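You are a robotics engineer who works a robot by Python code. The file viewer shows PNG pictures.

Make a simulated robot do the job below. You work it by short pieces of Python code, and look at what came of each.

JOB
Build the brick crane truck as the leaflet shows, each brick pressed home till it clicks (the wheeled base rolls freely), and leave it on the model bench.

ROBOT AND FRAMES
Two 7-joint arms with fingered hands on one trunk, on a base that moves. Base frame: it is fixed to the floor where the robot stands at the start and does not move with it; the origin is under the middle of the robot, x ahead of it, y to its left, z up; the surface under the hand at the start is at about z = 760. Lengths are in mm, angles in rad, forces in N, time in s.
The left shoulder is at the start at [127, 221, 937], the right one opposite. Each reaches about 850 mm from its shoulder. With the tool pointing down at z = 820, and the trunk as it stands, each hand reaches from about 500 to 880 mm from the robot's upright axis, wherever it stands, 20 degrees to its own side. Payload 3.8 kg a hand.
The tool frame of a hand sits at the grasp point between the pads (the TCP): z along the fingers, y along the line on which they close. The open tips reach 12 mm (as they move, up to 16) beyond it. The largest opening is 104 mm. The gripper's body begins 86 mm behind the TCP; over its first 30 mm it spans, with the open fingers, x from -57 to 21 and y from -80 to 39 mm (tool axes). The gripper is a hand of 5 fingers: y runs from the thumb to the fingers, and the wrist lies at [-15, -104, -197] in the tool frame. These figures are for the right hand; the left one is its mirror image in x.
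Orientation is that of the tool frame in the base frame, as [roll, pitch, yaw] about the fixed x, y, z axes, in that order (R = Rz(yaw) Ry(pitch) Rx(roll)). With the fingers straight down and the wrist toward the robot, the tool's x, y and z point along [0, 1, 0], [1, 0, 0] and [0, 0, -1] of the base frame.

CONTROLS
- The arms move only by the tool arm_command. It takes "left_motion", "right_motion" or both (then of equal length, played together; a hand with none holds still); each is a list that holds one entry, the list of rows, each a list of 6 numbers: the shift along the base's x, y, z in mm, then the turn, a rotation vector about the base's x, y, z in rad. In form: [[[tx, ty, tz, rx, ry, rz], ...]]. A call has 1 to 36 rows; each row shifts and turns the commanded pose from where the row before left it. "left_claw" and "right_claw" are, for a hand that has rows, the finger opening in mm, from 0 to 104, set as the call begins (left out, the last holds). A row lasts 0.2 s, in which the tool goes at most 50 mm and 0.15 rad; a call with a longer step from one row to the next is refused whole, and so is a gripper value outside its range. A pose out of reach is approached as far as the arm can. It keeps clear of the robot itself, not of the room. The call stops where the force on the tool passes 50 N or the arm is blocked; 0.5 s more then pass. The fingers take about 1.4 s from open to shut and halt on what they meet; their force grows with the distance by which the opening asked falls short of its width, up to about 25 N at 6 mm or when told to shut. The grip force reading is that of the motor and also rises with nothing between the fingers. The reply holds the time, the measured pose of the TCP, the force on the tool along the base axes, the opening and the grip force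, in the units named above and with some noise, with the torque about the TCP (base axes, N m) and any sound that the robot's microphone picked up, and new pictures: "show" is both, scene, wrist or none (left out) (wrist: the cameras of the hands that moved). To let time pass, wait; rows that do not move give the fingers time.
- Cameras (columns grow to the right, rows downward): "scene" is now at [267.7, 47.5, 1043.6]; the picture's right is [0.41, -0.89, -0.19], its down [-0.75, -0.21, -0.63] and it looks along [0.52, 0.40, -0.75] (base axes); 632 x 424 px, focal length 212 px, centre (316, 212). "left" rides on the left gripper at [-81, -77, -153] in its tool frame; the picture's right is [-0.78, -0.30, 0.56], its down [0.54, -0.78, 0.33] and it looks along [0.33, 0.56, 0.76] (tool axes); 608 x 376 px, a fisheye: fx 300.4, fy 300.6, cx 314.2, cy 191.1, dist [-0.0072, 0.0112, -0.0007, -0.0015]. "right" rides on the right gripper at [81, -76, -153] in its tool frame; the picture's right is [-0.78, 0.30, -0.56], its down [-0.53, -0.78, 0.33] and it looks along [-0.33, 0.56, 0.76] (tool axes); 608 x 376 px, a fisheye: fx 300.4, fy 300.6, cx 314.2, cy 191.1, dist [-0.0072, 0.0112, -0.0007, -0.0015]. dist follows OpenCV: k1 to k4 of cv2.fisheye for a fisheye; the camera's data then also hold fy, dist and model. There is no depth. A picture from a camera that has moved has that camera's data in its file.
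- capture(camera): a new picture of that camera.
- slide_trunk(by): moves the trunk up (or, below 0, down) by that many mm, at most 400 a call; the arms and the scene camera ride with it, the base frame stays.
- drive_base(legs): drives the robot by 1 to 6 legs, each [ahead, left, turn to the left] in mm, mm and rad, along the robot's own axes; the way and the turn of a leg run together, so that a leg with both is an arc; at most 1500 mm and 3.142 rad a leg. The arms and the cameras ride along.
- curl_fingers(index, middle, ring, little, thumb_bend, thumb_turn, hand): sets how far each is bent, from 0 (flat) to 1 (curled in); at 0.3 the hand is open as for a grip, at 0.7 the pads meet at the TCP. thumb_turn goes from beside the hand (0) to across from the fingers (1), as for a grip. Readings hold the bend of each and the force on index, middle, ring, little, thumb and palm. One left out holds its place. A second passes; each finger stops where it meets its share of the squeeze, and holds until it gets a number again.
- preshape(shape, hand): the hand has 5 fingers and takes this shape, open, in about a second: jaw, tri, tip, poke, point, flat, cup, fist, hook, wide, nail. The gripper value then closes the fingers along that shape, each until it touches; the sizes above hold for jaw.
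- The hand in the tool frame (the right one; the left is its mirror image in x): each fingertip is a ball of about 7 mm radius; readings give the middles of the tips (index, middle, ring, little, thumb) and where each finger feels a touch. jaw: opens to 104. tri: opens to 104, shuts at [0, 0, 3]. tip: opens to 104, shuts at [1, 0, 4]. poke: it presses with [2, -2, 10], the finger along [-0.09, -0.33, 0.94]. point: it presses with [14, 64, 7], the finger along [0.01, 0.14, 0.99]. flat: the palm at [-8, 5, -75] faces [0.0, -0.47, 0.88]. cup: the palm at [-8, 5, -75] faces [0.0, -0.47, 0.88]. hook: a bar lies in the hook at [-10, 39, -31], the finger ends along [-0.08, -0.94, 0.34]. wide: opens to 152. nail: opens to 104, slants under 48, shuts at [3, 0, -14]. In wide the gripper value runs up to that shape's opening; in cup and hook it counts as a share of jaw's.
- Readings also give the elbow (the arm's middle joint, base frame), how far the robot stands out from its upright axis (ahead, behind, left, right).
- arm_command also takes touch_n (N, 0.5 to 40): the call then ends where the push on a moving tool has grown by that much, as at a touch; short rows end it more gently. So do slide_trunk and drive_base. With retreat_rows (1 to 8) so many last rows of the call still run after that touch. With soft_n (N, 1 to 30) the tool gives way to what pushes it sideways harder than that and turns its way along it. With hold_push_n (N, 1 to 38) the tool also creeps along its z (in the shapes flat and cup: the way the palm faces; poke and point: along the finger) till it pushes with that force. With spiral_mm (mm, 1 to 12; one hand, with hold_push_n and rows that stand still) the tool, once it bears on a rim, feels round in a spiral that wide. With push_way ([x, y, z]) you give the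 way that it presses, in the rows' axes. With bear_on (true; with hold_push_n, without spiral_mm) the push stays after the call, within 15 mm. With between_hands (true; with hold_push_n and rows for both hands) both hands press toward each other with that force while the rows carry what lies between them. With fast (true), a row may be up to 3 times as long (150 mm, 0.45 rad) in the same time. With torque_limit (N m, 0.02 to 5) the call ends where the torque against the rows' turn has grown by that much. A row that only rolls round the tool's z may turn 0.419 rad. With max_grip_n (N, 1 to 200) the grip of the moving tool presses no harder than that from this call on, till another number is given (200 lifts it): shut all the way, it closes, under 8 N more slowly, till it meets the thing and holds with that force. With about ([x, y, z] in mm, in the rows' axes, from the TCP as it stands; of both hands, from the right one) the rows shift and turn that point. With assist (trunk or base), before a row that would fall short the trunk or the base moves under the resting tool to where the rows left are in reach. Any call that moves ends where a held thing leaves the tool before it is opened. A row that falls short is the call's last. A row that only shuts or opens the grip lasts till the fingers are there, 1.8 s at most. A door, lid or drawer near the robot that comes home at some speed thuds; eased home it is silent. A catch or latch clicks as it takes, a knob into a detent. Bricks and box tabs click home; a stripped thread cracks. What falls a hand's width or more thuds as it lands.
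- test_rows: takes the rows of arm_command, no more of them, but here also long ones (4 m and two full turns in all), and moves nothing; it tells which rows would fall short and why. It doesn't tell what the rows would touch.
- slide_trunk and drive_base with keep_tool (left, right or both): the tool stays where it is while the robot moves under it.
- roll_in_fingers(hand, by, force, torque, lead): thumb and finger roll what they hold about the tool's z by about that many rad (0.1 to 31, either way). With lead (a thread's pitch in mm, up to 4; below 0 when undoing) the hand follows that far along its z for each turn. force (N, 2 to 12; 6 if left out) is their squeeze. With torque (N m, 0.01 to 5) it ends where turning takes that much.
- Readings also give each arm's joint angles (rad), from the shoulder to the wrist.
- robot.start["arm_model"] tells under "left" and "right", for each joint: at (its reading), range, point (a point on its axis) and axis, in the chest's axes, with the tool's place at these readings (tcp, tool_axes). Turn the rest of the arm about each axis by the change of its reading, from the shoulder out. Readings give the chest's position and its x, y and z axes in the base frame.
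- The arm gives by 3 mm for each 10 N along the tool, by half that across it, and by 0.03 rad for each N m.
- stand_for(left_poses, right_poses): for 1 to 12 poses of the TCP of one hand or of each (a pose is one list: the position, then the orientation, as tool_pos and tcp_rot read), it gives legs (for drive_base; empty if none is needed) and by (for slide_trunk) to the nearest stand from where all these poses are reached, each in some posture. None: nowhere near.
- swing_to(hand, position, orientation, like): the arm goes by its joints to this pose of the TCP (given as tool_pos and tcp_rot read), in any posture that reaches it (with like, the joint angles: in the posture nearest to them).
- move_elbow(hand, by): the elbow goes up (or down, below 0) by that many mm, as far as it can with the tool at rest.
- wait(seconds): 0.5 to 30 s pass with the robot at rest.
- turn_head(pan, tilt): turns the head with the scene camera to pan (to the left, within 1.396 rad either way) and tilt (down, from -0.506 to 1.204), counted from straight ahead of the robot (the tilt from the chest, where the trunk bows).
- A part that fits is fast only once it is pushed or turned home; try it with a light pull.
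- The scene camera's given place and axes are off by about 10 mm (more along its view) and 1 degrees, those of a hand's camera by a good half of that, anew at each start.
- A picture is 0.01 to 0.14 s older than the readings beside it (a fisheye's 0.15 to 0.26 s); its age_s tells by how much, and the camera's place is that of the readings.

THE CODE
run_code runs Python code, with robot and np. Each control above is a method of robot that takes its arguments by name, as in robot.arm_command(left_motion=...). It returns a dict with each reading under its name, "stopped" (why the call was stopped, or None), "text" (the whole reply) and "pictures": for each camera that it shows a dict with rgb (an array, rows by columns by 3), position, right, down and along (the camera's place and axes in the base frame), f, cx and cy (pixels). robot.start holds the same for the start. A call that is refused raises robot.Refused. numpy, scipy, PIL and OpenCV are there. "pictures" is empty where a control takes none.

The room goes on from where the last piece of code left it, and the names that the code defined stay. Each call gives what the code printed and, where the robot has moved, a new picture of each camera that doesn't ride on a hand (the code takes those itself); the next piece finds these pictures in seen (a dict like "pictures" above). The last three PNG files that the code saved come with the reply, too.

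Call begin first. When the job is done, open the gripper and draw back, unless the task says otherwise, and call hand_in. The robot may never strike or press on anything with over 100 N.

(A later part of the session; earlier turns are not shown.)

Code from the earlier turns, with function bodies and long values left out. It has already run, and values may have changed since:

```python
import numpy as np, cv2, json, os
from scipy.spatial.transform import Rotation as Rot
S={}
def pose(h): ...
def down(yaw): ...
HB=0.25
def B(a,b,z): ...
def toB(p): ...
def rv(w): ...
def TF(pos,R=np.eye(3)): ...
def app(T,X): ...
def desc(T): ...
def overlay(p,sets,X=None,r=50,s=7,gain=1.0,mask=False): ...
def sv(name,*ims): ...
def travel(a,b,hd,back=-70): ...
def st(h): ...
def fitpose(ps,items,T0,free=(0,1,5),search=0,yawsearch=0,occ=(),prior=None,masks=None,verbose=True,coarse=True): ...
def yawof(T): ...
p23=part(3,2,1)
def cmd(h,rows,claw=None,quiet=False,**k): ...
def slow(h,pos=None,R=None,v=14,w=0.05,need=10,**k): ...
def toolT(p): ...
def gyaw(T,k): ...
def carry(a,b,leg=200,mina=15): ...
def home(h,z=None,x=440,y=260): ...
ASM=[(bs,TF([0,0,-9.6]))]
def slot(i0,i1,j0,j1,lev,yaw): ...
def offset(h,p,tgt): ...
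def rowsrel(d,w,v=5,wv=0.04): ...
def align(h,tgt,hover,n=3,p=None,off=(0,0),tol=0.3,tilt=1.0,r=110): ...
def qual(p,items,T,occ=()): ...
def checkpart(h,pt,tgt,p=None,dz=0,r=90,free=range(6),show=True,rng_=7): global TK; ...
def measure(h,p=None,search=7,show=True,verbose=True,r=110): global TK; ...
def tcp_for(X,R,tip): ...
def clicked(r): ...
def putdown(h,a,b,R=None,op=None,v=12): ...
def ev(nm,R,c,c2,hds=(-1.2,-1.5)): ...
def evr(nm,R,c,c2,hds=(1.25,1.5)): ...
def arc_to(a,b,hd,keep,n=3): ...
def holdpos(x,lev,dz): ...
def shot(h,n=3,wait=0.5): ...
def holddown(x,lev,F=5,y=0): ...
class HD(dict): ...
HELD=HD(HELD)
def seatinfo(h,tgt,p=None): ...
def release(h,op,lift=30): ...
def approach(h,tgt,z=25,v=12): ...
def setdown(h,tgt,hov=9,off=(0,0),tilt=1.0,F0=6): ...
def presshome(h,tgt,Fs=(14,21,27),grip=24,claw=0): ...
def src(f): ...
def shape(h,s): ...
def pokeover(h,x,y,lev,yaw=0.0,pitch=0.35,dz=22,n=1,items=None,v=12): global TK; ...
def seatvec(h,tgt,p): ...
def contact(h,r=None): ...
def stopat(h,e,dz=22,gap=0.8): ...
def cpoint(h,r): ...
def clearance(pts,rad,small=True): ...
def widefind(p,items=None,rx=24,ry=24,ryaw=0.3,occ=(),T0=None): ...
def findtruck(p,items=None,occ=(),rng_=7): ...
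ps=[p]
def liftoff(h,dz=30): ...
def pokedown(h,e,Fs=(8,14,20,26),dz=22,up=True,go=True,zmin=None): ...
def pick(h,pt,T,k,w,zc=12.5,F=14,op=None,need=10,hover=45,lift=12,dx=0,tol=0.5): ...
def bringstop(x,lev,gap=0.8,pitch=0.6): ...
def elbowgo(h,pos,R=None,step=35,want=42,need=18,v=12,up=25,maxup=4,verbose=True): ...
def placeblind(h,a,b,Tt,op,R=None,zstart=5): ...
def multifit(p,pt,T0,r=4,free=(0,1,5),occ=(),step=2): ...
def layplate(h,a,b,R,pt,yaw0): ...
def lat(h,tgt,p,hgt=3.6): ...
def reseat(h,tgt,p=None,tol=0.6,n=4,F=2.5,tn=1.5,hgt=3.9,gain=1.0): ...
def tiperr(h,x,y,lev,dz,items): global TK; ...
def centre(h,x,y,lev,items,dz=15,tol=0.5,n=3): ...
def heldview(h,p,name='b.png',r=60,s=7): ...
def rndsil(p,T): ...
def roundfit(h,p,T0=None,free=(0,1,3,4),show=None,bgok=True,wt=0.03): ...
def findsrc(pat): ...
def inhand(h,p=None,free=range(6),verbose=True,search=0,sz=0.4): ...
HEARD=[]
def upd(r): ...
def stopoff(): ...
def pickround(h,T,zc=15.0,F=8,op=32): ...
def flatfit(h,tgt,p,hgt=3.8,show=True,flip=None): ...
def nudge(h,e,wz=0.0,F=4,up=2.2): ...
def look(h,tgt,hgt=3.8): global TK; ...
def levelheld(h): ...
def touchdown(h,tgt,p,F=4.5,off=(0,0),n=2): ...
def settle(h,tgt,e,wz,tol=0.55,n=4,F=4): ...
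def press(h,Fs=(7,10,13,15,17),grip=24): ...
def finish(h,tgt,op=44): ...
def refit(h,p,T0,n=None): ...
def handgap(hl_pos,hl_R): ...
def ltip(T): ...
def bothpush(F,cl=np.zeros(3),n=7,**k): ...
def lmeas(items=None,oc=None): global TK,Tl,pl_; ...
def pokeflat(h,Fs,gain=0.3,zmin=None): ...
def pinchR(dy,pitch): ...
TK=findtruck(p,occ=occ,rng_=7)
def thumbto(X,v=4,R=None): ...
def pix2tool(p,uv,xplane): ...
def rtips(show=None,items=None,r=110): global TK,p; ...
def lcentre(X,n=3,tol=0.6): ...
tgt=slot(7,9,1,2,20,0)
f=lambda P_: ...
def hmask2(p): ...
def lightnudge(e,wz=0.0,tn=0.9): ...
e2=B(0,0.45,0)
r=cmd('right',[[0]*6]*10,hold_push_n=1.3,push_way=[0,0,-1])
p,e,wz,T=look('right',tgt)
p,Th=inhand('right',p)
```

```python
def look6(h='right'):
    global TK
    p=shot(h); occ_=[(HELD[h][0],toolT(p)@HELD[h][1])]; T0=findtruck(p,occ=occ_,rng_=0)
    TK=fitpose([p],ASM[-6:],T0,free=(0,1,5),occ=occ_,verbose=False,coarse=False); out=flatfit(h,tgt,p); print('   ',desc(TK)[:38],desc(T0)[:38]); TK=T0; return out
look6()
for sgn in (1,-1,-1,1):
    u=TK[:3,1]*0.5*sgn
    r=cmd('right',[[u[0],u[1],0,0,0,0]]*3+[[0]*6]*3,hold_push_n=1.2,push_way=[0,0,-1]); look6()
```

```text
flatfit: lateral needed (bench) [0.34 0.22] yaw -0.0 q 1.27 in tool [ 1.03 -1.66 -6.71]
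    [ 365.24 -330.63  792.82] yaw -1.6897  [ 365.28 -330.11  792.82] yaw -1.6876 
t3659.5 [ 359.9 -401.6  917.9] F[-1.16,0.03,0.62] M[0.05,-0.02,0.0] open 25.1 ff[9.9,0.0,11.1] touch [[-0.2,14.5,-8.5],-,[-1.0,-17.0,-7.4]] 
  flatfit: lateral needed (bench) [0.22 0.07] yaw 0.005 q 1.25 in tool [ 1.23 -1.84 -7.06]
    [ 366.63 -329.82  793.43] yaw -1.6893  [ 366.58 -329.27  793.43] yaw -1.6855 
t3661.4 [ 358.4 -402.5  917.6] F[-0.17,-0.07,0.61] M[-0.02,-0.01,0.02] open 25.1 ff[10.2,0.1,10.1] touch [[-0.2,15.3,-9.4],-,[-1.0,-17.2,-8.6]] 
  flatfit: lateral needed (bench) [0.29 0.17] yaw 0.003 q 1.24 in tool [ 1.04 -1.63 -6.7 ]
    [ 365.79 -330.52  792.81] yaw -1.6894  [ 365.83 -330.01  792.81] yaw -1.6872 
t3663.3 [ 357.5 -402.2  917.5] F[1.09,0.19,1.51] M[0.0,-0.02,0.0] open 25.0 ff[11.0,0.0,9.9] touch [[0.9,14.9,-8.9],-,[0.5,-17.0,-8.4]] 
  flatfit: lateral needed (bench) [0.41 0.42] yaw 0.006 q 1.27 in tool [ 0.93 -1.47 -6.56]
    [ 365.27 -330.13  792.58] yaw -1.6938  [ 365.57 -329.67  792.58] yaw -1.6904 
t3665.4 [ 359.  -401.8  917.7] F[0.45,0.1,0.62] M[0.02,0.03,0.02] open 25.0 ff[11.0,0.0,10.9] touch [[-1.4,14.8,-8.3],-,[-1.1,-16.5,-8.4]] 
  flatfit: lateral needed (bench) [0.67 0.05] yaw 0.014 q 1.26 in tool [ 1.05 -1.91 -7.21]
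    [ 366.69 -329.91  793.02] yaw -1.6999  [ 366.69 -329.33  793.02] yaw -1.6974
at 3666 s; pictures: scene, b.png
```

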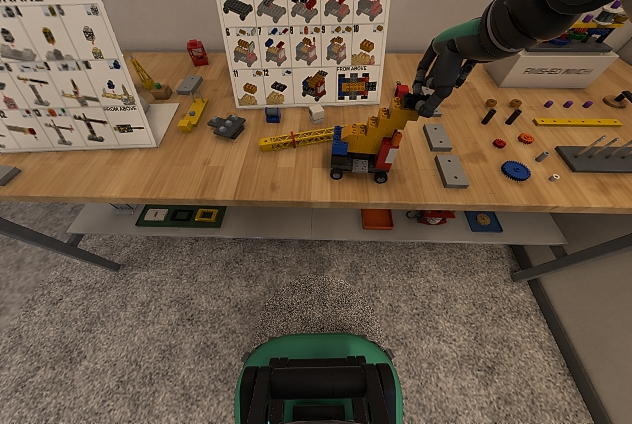

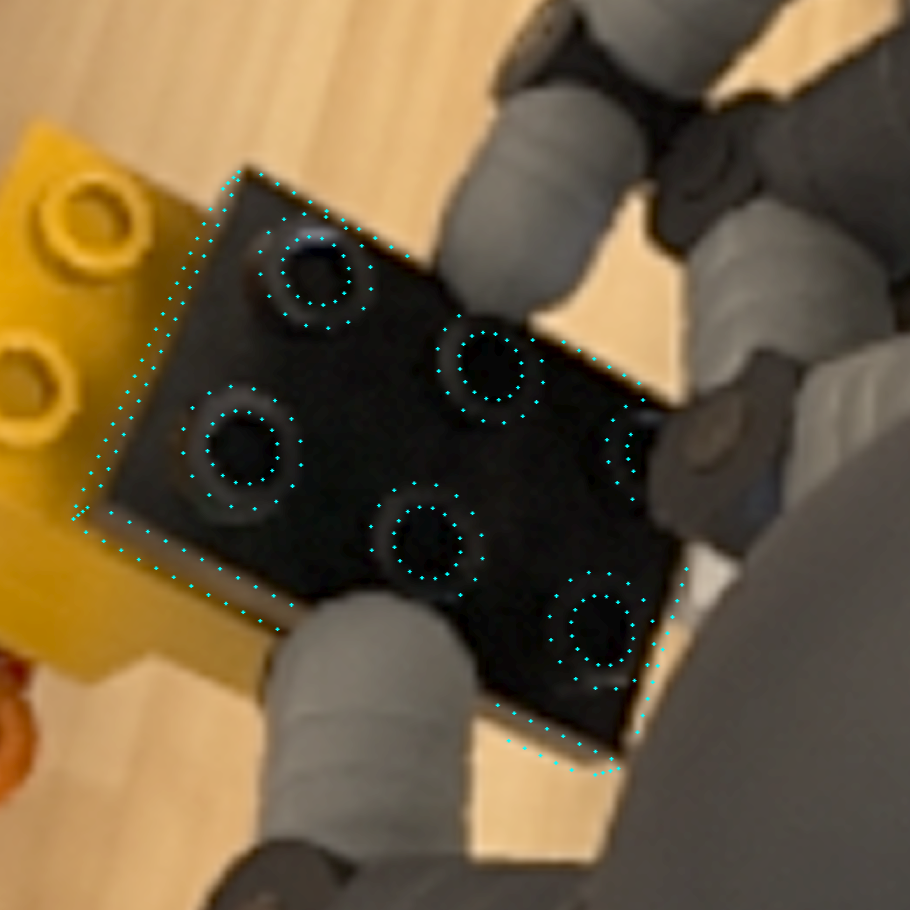

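```python
r=cmd('right',[[0]*6]*4,claw=0,max_grip_n=3)
r=cmd('right',[[0]*6]*7,claw=42,max_grip_n=3); HELD.pop('right'); USENM=False
cmd('right',[[0,0,1.5,0,0,0]]*2+rowsrel(np.array([0,0,37.]),np.zeros(3),v=6),quiet=True)
slow('right',pose('right')[0]+B(0,-20,0),down(HB-0.1),v=8)
p,T=checkpart('right',p23,tgt,dz=3.4,free=(0,1,5))
```

```text
t3667.2 [ 359.2 -401.7  917.5] F[-0.25,-0.21,0.91] M[-0.01,0.03,0.0] open 26.6 ff[4.7,0.0,4.9] touch [[-0.4,13.7,-10.6],-,[-0.8,-16.9,-9.1]] 
t3669.5 [ 358.5 -402.3  917.8] F[0.02,-0.14,0.42] M[-0.02,0.01,-0.02] open 42.5 ff[0.0,0.1,0.0] touchNone 
height only 2.82 q 1.19 | free [ 0.86 -0.41  2.82] [ 0.    0.   -0.01] q 1.66 | truck [ 365.64 -330.65  792.47] yaw -1.6958  q 1.39
at 3675 s; pictures: scene, a.png
```

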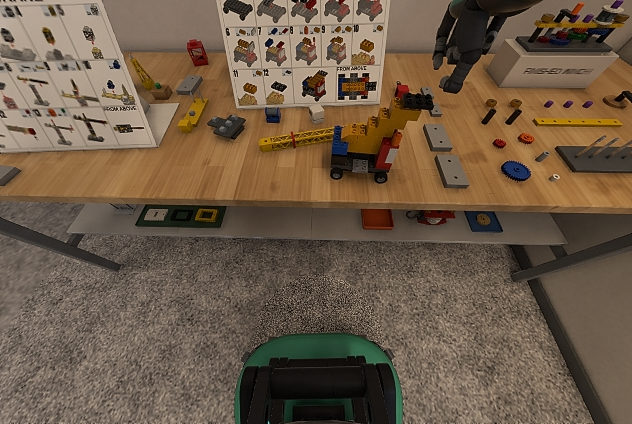

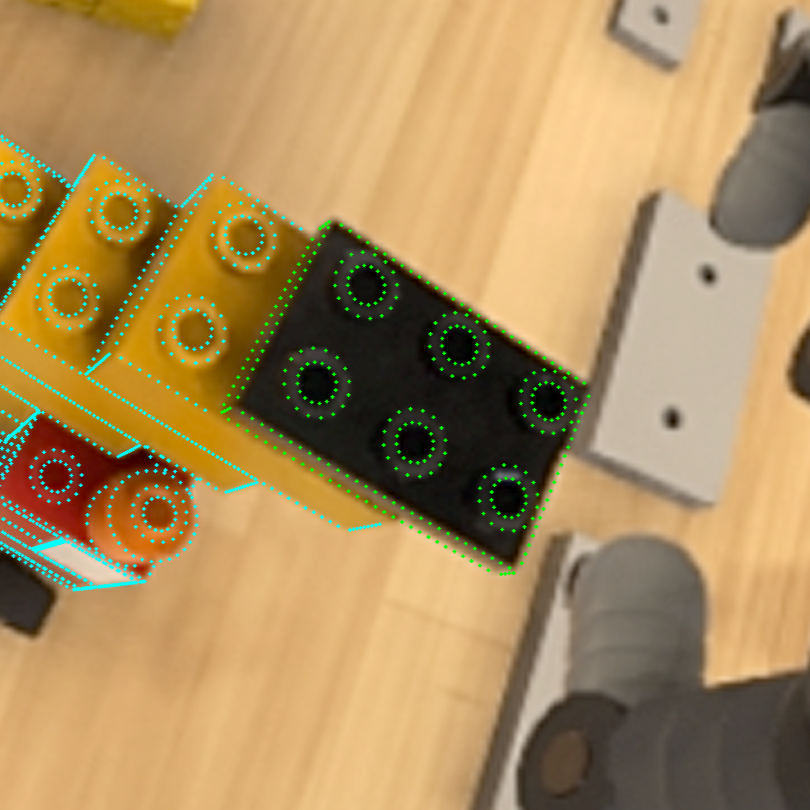

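```python
slow('right',B(320,-470,1020),v=14); shape('right','jaw'); cmd('right',[[0]*6]*4,claw=46,quiet=True)
travel(-215,-410,0.0,back=-190); st('right')
R_=pinchR(0.06,0.18); c=app(TK,[68,0,125])-R_@[0,0,3.5]; c0=c-R_[:,2]*95+[0,0,65]; print(toB(c0))
p0,R0=pose('right'); wv=Rot.from_matrix(R_@R0.T).as_rotvec()
for t in (0.35,0.7,1.0):
    slow('right',p0+t*(c0-p0),rv(wv*t)@R0,v=14,w=0.08); st('right'); print('   elbow',toB(np.array(S['right_elbow'])).round())
slow('right',c-R_[:,2]*65,R_,v=10); st('right'); print('   elbow',toB(np.array(S['right_elbow'])).round())
occ=[(p23,TK@tgt@TF([0,0,3.4]))]
th,ix=rtips('a.png')
sv('b.png',overlay(p,[(ASM,TK),([(p23,tgt@TF([0,0,3.4]))],TK)],X=app(TK,[72,0,125]),r=70,s=6,gain=1.4))
```

```text
stand [-217.34 -406.16    0.02  138.  ] sweep 278 229
right [ 297.61 -644.46 1020.7 ] yaw -0.1028 tilt 0.003,-0.002 clear (233, 33) F [0.5, -0.1, 0.5] open 45.4 grip 0.0 q [ 1.56  1.04 -0.71  2.09  1.16 -1.84  0.9 ]
[ 339.249 -493.367 1000.072]
right [ 311.76 -589.45 1012.5 ] yaw 0.2741 tilt 0.280,-0.453 clear (241, 33) F [-0.4, 0.9, 0.0] open 45.4 grip 0.0 q [ 1.06  1.44 -0.48  2.28  1.32 -0.81  0.69]
   elbow [ -72. -915. 1031.]
right [ 326.07 -540.27 1007.4 ] yaw 0.6317 tilt 0.402,-0.963 clear (188, 22) F [0.0, 0.2, 0.7] open 45.4 grip 0.1 q [ 0.57  1.17 -0.24  2.09  2.38 -0.39 -0.82]
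   elbow [ -62. -893.  946.]
right [ 340.41 -491.81 1000.8 ] yaw 1.4442 tilt -0.056,-1.390 clear (94, 22) F [1.0, -0.3, 0.1] open 45.4 grip 0.0 q [ 0.71  0.51 -0.2   1.63  2.49 -1.04 -1.38]
   elbow [  11. -760.  831.]
right [ 344.83 -466.    928.9 ] yaw 1.4429 tilt -0.056,-1.392 clear (75, 22) F [0.3, -0.1, -0.7] open 45.4 grip 0.0 q [ 0.65  0.4  -0.23  1.52  2.44 -1.12 -1.52]
   elbow [   1. -731.  809.]
  thumb [139.9  -5.4 106.4] index [127.9 -12.  166.2] middle [128.7   5.  166.6] ring [133.  21. 169.] [ 366.74 -329.77  792.06] yaw -1.6866  q 1.4 open 45.4
at 3694 s; pictures: scene, a.png, b.png
```

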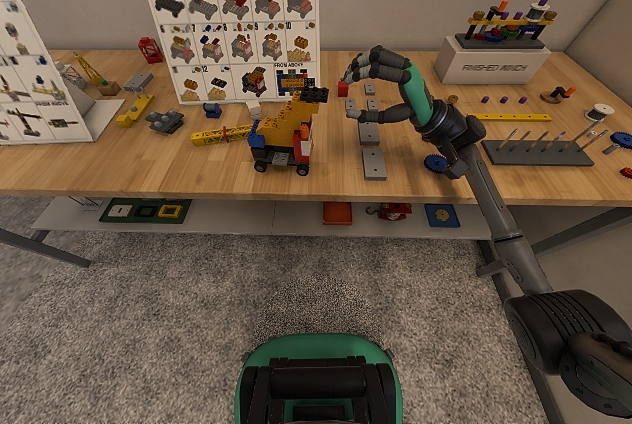

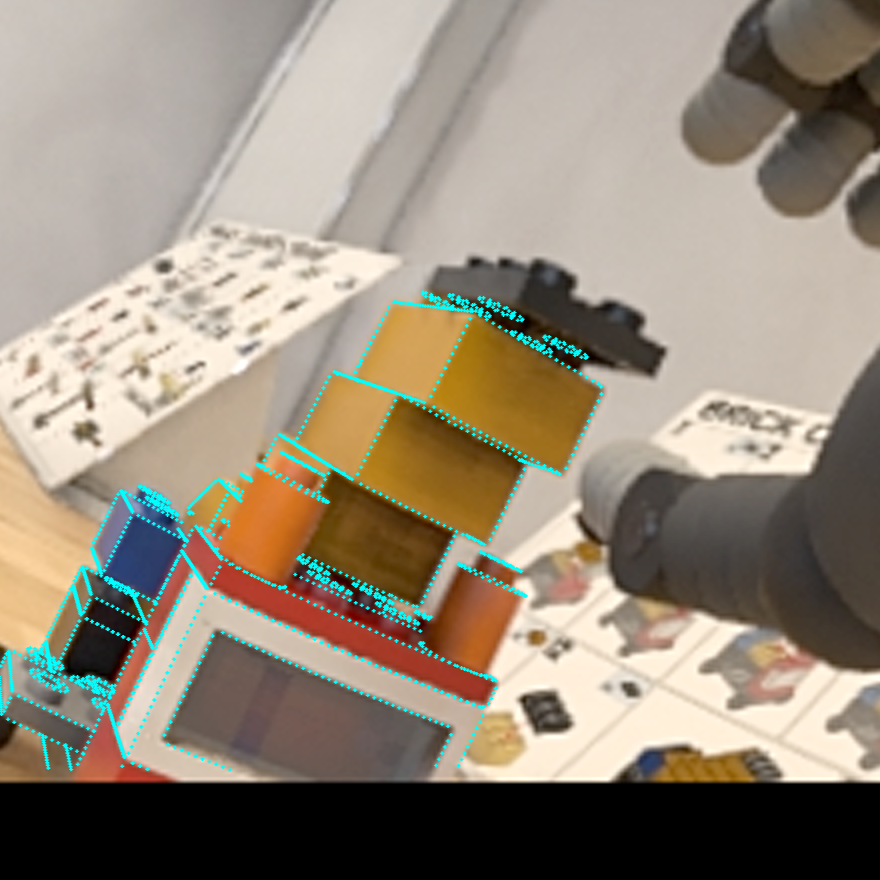

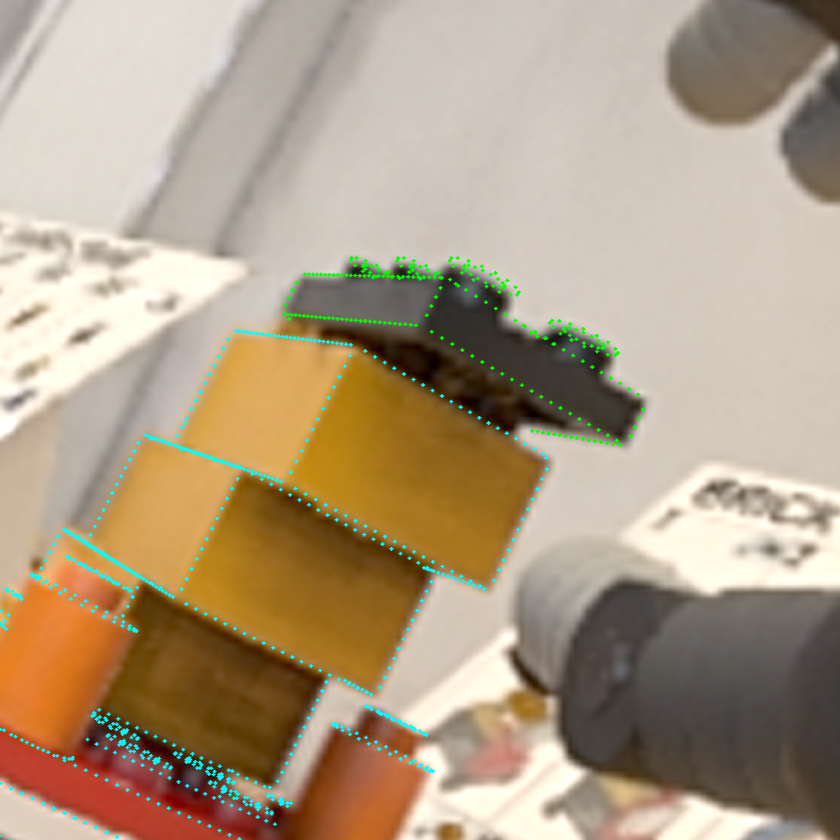

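```python
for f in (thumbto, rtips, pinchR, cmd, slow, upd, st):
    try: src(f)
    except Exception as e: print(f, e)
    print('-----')
rtips('a.png')
```

```text
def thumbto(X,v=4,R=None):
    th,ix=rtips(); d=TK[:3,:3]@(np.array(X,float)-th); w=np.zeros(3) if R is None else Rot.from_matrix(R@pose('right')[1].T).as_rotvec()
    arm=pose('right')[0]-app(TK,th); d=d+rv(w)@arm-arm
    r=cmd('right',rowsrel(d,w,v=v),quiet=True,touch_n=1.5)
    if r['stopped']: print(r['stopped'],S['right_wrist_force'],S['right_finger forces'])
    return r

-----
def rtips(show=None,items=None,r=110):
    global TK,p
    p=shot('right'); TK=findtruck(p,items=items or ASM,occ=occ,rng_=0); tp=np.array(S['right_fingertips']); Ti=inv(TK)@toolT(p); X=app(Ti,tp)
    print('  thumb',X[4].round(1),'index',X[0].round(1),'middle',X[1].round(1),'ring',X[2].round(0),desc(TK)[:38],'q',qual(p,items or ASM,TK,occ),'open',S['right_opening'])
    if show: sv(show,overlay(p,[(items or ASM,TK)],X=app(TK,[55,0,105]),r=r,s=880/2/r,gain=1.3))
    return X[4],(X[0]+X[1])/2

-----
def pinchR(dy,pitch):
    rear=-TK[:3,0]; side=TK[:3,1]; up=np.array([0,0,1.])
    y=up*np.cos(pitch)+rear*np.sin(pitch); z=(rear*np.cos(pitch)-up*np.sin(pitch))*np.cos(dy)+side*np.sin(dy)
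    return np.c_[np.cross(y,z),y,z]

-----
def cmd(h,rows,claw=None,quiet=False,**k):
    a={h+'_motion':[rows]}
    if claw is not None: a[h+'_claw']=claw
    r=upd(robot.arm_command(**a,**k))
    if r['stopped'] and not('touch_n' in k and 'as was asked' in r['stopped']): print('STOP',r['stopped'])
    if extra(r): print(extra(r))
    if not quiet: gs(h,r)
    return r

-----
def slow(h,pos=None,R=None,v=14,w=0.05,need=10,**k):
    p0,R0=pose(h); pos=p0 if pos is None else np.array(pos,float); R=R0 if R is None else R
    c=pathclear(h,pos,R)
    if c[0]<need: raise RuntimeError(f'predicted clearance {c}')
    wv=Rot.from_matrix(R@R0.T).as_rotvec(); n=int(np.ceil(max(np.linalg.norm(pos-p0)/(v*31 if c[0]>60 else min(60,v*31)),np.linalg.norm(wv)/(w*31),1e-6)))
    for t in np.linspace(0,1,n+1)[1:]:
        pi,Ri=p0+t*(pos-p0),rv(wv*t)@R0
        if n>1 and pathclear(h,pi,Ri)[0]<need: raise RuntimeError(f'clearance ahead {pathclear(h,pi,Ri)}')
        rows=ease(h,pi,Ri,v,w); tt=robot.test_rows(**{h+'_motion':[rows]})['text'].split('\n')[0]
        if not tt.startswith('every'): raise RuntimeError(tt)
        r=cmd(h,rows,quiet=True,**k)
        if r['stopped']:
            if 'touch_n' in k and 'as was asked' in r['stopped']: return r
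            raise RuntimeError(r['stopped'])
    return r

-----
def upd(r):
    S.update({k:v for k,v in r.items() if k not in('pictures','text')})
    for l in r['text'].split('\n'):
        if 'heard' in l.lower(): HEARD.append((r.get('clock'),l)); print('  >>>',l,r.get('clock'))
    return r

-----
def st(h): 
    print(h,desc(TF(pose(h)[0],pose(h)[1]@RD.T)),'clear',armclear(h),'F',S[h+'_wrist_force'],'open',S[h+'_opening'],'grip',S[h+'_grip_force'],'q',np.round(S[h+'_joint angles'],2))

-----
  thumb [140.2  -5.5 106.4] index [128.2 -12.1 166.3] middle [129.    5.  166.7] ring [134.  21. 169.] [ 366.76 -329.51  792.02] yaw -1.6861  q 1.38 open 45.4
at 3694 s; pictures: scene, a.png
```

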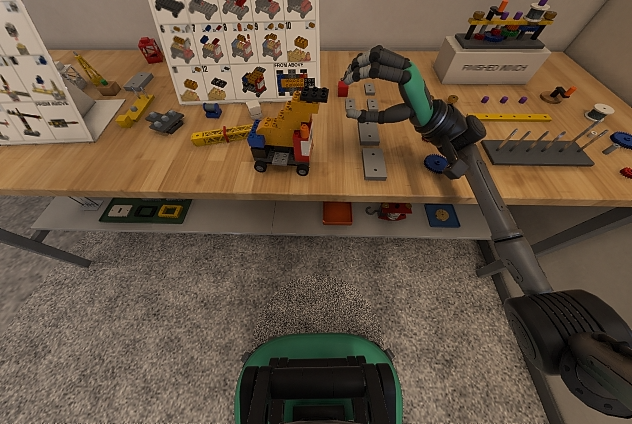

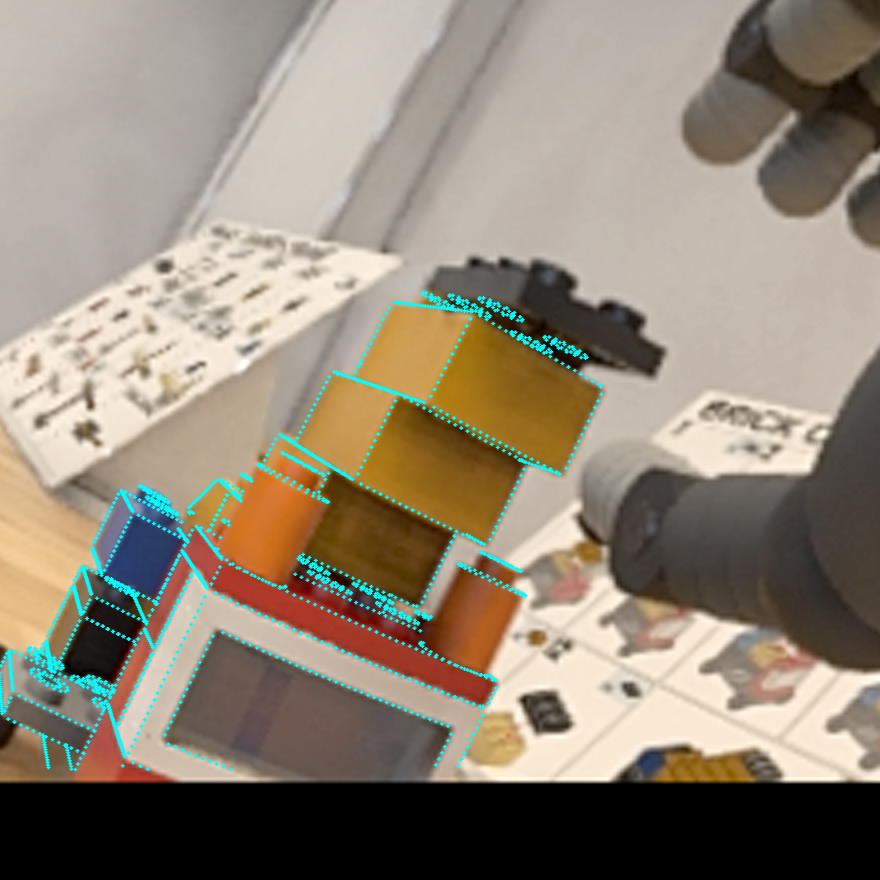

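```python
for part,T in ASM[-8:]:
    print(type(part), T[:3,3].round(1), round(yawof(T),2))
print(tgt.round(2))
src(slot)
r=thumbto([112,-2,100],v=4)
rtips('a.png')
```

```text
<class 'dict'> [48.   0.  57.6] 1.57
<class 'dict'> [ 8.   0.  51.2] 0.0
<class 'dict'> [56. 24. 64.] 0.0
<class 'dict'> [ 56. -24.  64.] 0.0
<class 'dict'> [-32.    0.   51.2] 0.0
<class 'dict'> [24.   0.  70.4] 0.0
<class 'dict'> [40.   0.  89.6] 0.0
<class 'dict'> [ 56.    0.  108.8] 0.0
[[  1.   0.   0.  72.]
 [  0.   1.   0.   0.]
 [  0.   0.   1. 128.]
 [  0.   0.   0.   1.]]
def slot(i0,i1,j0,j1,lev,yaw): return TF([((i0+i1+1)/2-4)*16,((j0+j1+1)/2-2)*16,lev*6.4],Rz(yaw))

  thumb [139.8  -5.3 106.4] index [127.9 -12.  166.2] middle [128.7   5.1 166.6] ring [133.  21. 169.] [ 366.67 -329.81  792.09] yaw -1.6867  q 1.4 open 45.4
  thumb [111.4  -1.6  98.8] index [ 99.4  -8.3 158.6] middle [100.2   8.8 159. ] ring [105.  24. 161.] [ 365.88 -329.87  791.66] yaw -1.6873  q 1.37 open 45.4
at 3698 s; pictures: scene, a.png
```

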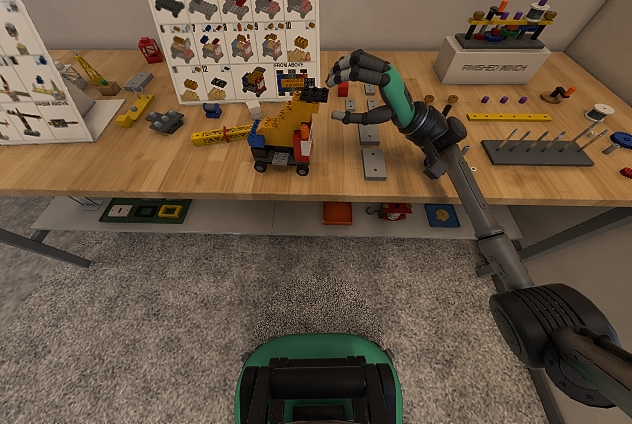

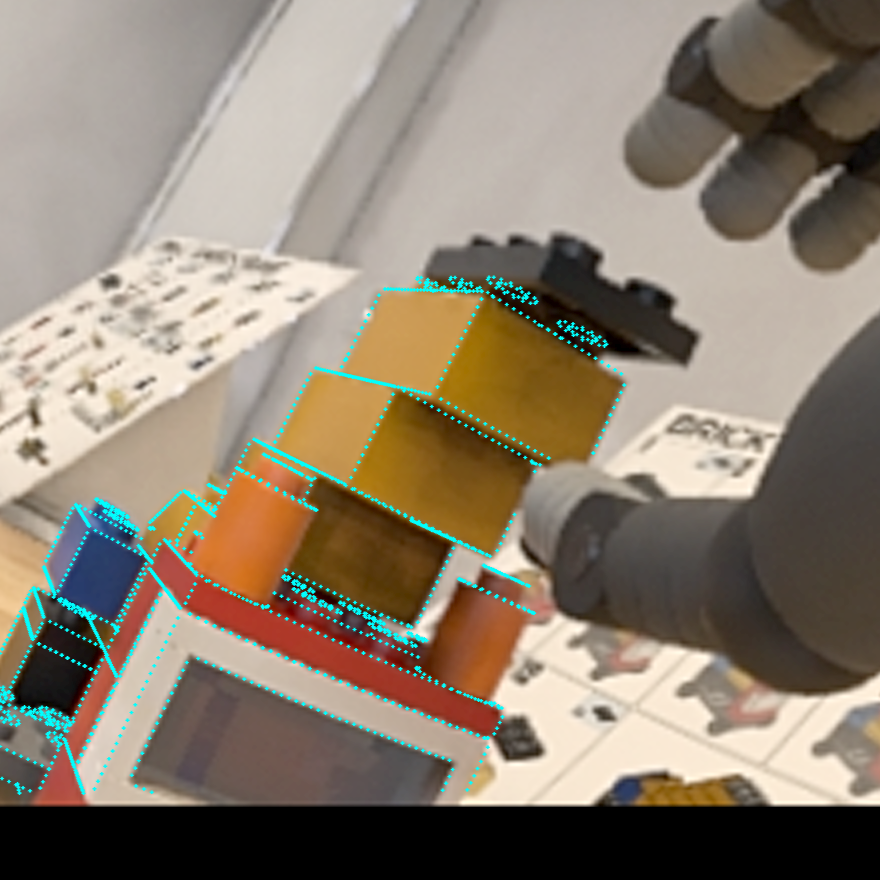

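```python
r=thumbto([90,-1.8,97.5],v=3)
rtips('a.png')
print(S['right_finger forces'],S['right_wrist_force'])
```

```text
thumb [111.2  -1.6  98.9] index [ 99.3  -8.3 158.7] middle [100.1   8.8 159.1] ring [105.  25. 161.] [ 365.89 -330.03  791.57] yaw -1.6879  q 1.36 open 45.4
  thumb [89.8 -1.8 98.5] index [ 77.9  -8.6 158.3] middle [ 78.7   8.5 158.7] ring [ 83.  24. 161.] [ 366.8  -330.33  791.93] yaw -1.6876  q 1.33 open 45.4
[0.0, 0.1, 0.0, 0.1, 0.0, 0.0] [0.1, -0.2, 0.4]
at 3701 s; pictures: scene, a.png
```

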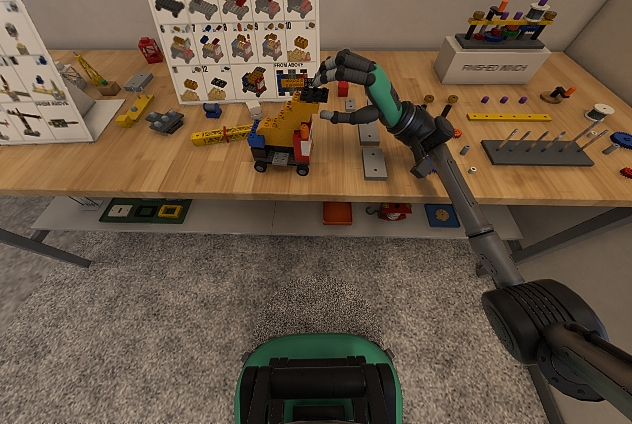

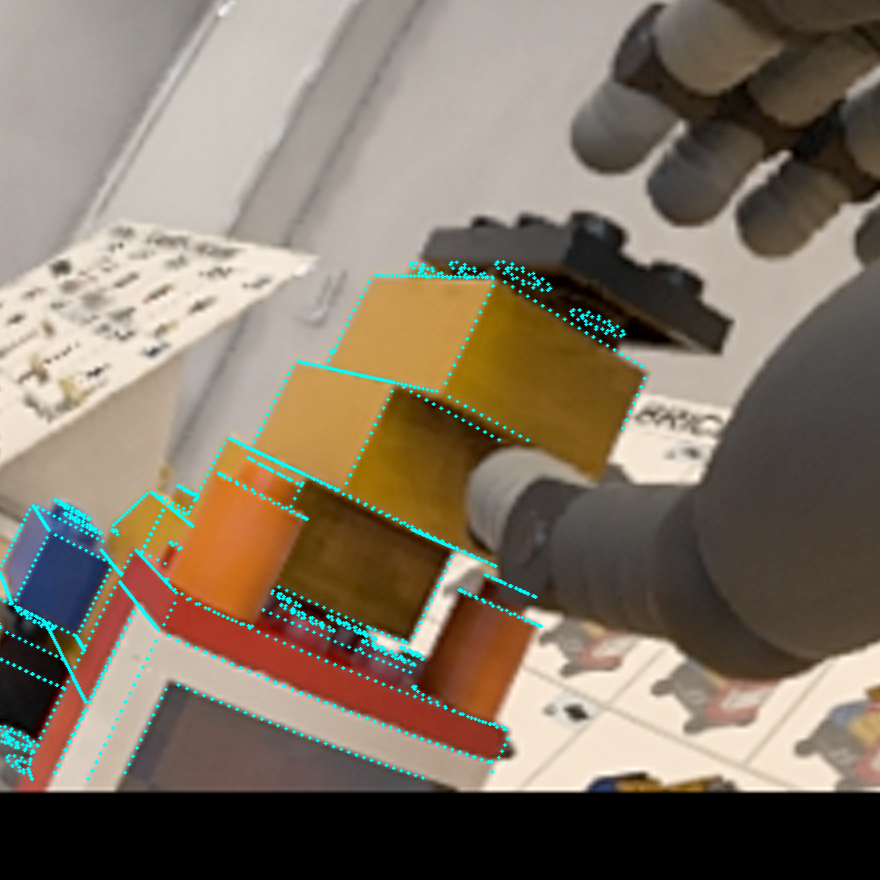

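```python
r=thumbto([75.5,-1.8,95.8],v=2)
rtips('a.png',r=80)
print(S['right_finger forces'],S['right_wrist_force'])
```

```text
thumb [89.8 -1.8 98.3] index [ 77.8  -8.5 158.1] middle [ 78.6   8.6 158.6] ring [ 83.  24. 161.] [ 366.74 -330.47  792.07] yaw -1.6880  q 1.32 open 45.4
  thumb [74.7 -1.9 95.5] index [ 62.7  -8.7 155.3] middle [ 63.4   8.4 155.8] ring [ 68.  24. 158.] [ 366.47 -331.01  791.7 ] yaw -1.6887  q 1.28 open 45.4
[0.0, 0.0, 0.0, 0.0, 0.2, 0.1] [-0.8, 0.1, 0.1]
at 3704 s; pictures: scene, a.png
```

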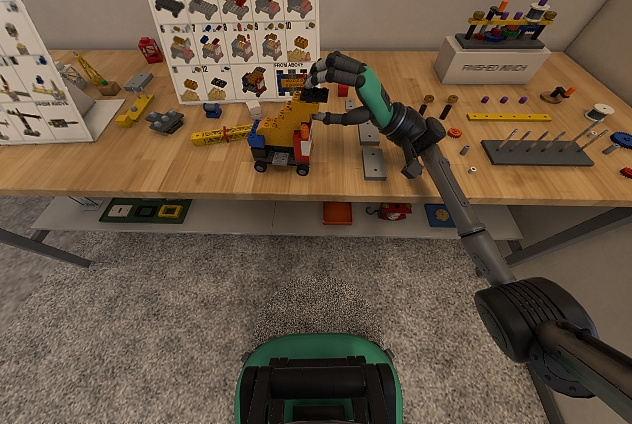

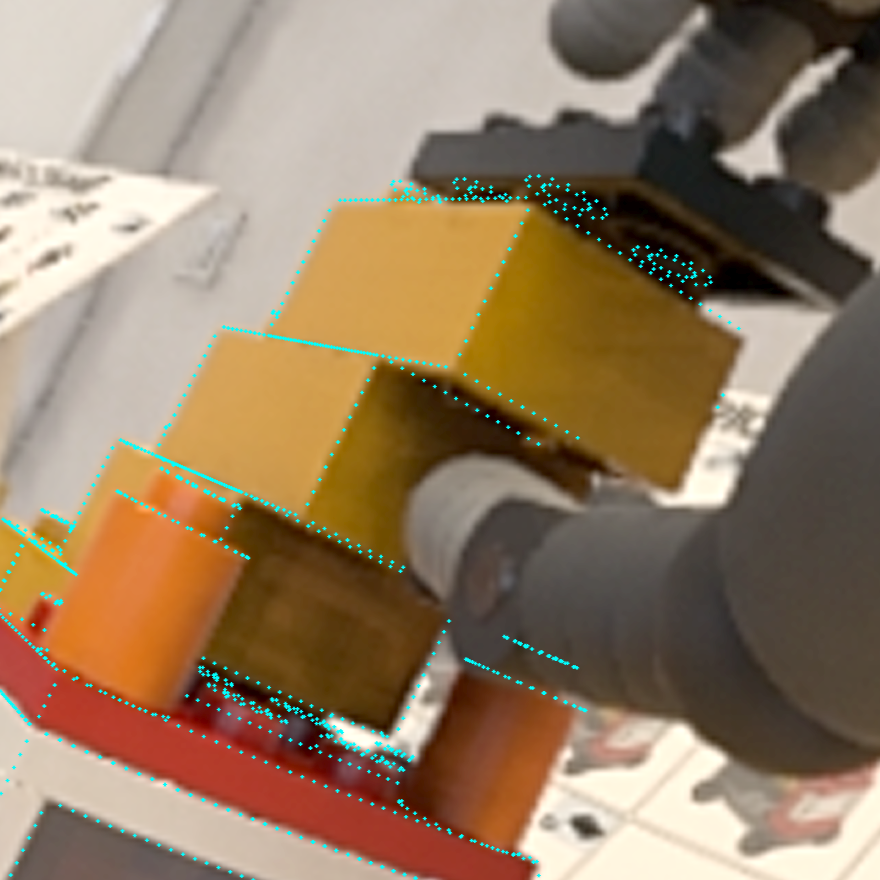

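```python
z=[[0,0,0,0,0,0]]
r=cmd('right',z*4,claw=36,quiet=True,max_grip_n=1)
rtips('a.png',r=80)
print(S['right_finger forces'],S['right_wrist_force'],S['right_grip_force'])
```

```text
thumb [74.9 -2.9 99.8] index [ 63.9  -9.3 150.4] middle [ 65.    8.6 151.8] ring [ 70.  24. 153.] [ 366.62 -330.25  791.79] yaw -1.6873  q 1.31 open 36.5
[0.1, 0.0, 0.0, 0.0, 0.0, 0.1] [0.1, 0.1, 0.6] 0.1
at 3707 s; pictures: scene, a.png
```

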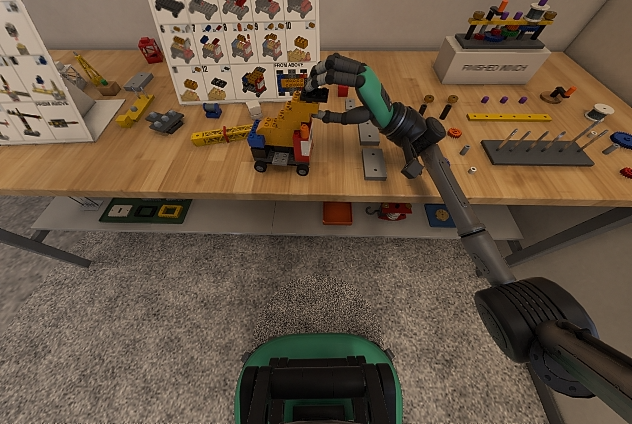

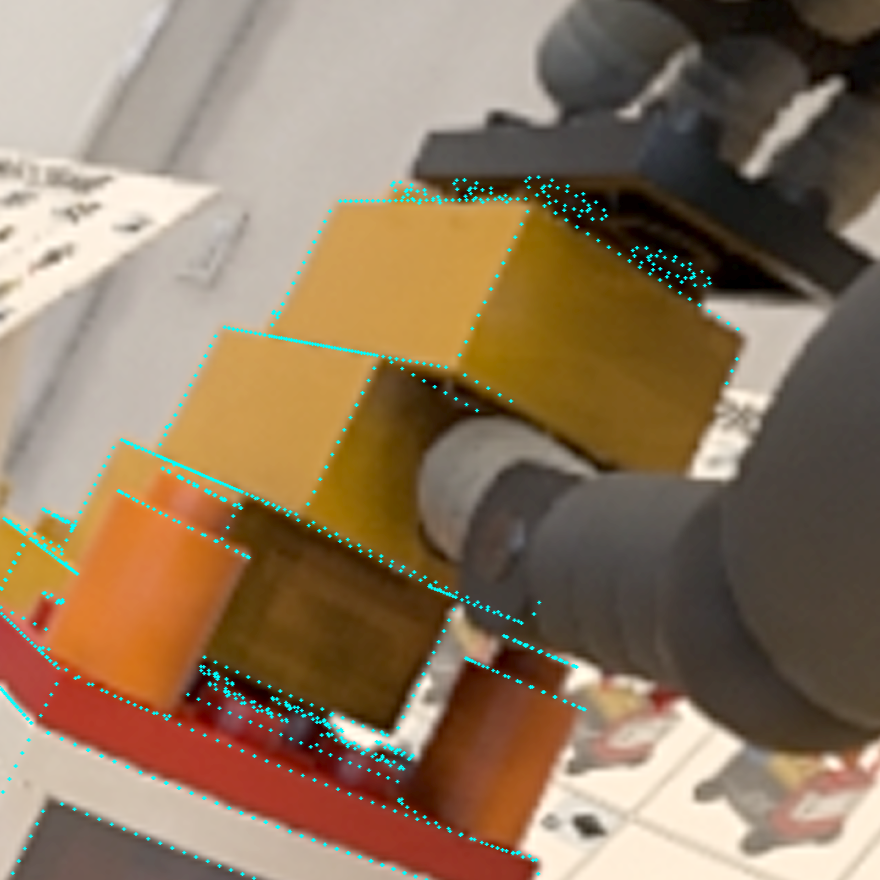

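```python
for g in (1,2):
    r=cmd('right',z*5,claw=15,quiet=True,max_grip_n=g)
    print(g,S['right_opening'],S['right_finger forces'],S['right_wrist_force'],S['right_grip_force'])
rtips('a.png',r=80)
```

```text
1 29.3 [1.1, 0.8, 0.0, 0.0, 1.3, 0.1] [-0.5, -0.1, -0.2] 1.1
2 28.2 [1.6, 0.7, 0.0, 0.0, 2.1, 0.0] [0.8, -0.8, 0.0] 1.4
  thumb [ 73.   -2.3 102.2] index [ 64.7  -8.8 146.9] middle [ 65.1   8.8 147.1] ring [ 72.  24. 141.] [ 366.47 -330.7   791.87] yaw -1.6878  q 1.3 open 28.2
at 3715 s; pictures: scene, a.png
```

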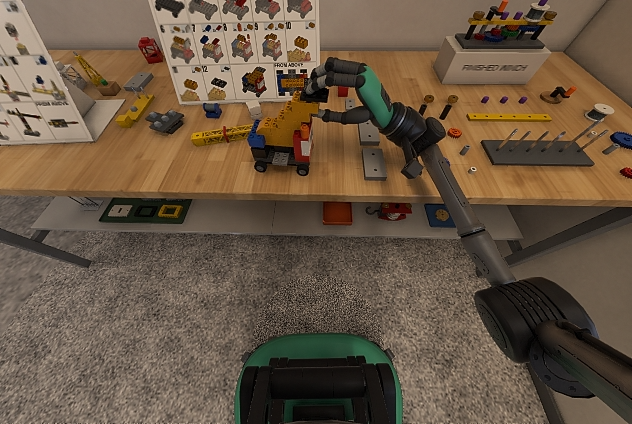

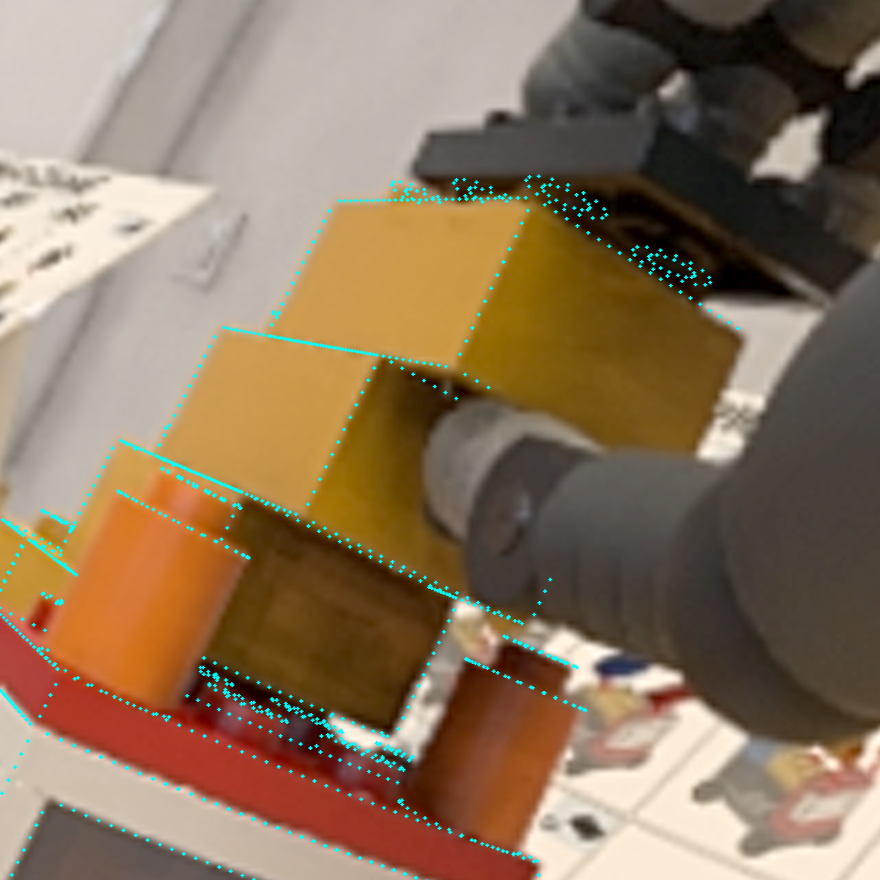

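```python
n0=len(HEARD)
for g in (4,7,10,13,16):
    r=cmd('right',z*4,claw=15,quiet=True,max_grip_n=g)
    print(g,S['right_opening'],S['right_finger forces'],S['right_wrist_force'],S['right_grip_force'])
    if len(HEARD)>n0: break
rtips('a.png',r=80)
```

```text
4 28.2 [2.6, 1.7, 0.0, 0.0, 4.2, 0.0] [0.5, -0.7, -0.4] 4.2
7 27.0 [4.3, 2.7, 0.0, 0.1, 6.9, 0.0] [0.2, -0.2, 0.3] 6.4
10 26.1 [5.4, 4.0, 0.0, 0.1, 8.8, 0.0] [0.1, 0.6, 0.3] 10.2
13 26.4 [7.3, 4.7, 0.0, 0.0, 10.9, 0.0] [-0.3, 0.7, 0.1] 12.8
16 24.9 [9.7, 4.8, 0.0, 0.0, 13.3, 0.1] [-0.1, -0.2, -0.4] 16.0
  thumb [ 69.9  -1.6 105.2] index [ 60.6  -6.4 142.9] middle [ 61.5   9.6 144.8] ring [ 67.  25. 140.] [ 364.49 -335.51  793.56] yaw -1.6933  q 1.16 open 24.9
at 3722 s; pictures: scene, a.png
```

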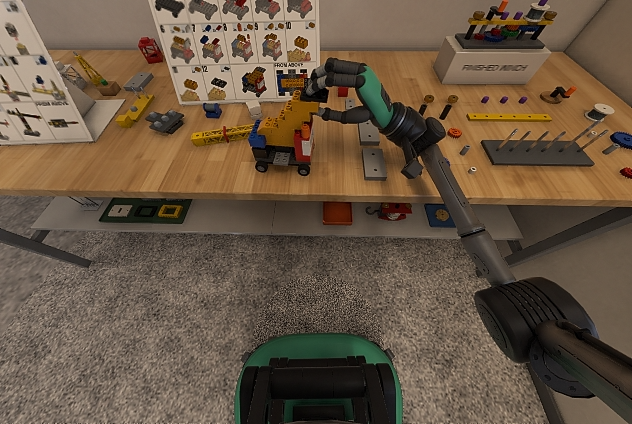

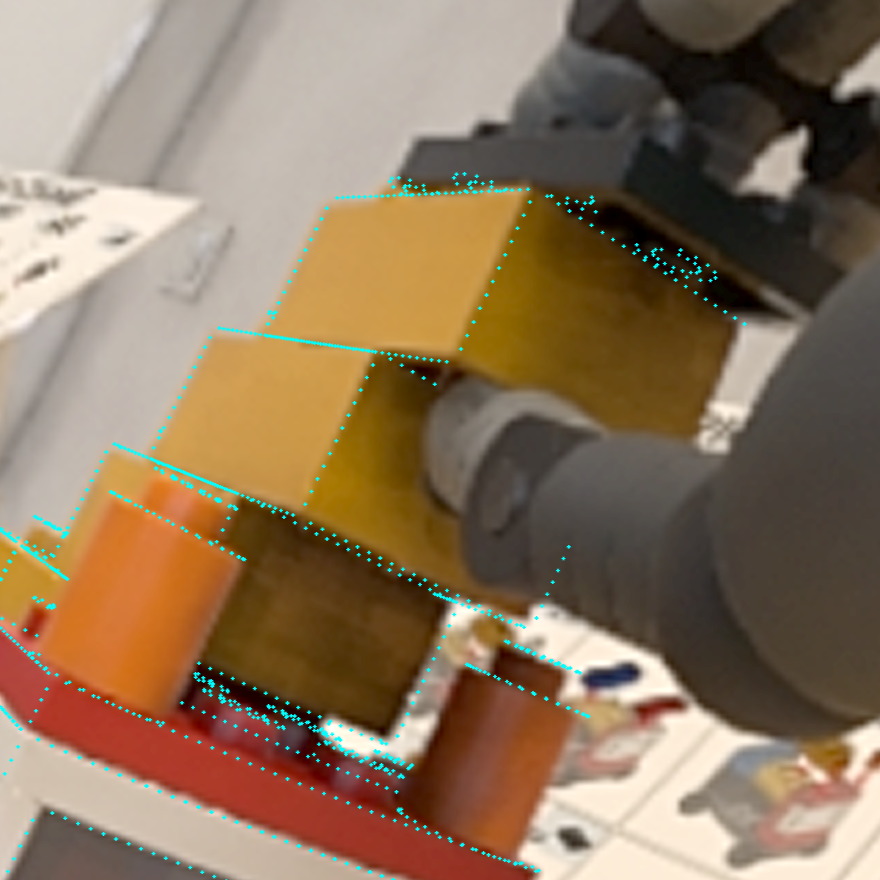

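```python
print(desc(TK)); print(Rot.from_matrix(TK[:3,:3]).as_euler('xyz'))
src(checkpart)
p=shot('right')
sv('a.png',overlay(p,[(ASM+[(p23,tgt)],TK)],X=app(TK,[65,0,125]),r=50,s=880/100,gain=2.0))
sv('b.png',overlay(p,[],X=app(TK,[65,0,125]),r=50,s=880/100,gain=2.2))
ps=shot('scene')
sv('c.png',overlay(ps,[],X=app(TK,[20,0,60]),r=60,s=880/120,gain=1.6))
print(S['right_wrist_force'],S.get('right_wrist_torque'), [k for k in S if 'right' in k])
```

```text
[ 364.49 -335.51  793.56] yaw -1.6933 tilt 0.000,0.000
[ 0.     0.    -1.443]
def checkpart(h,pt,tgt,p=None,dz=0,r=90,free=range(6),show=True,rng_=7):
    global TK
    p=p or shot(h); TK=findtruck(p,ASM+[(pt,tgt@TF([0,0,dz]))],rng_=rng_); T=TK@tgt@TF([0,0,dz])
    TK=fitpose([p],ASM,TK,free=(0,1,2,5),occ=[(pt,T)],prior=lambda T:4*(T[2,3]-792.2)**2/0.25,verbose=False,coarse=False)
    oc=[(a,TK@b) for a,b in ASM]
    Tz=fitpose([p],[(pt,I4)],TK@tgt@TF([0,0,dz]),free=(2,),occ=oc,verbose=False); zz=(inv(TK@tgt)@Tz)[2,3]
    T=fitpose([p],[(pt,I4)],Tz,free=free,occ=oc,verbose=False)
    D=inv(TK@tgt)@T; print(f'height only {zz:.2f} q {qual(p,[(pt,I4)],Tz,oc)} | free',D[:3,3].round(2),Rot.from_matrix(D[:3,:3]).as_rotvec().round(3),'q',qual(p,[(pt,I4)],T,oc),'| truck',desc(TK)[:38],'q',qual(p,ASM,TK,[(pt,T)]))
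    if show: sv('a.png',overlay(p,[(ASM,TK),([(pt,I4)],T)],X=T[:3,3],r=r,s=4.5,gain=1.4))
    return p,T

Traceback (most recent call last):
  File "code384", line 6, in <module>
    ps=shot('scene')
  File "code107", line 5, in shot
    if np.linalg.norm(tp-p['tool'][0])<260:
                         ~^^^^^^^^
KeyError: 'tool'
at 3726 s; pictures: scene, a.png, b.png
```

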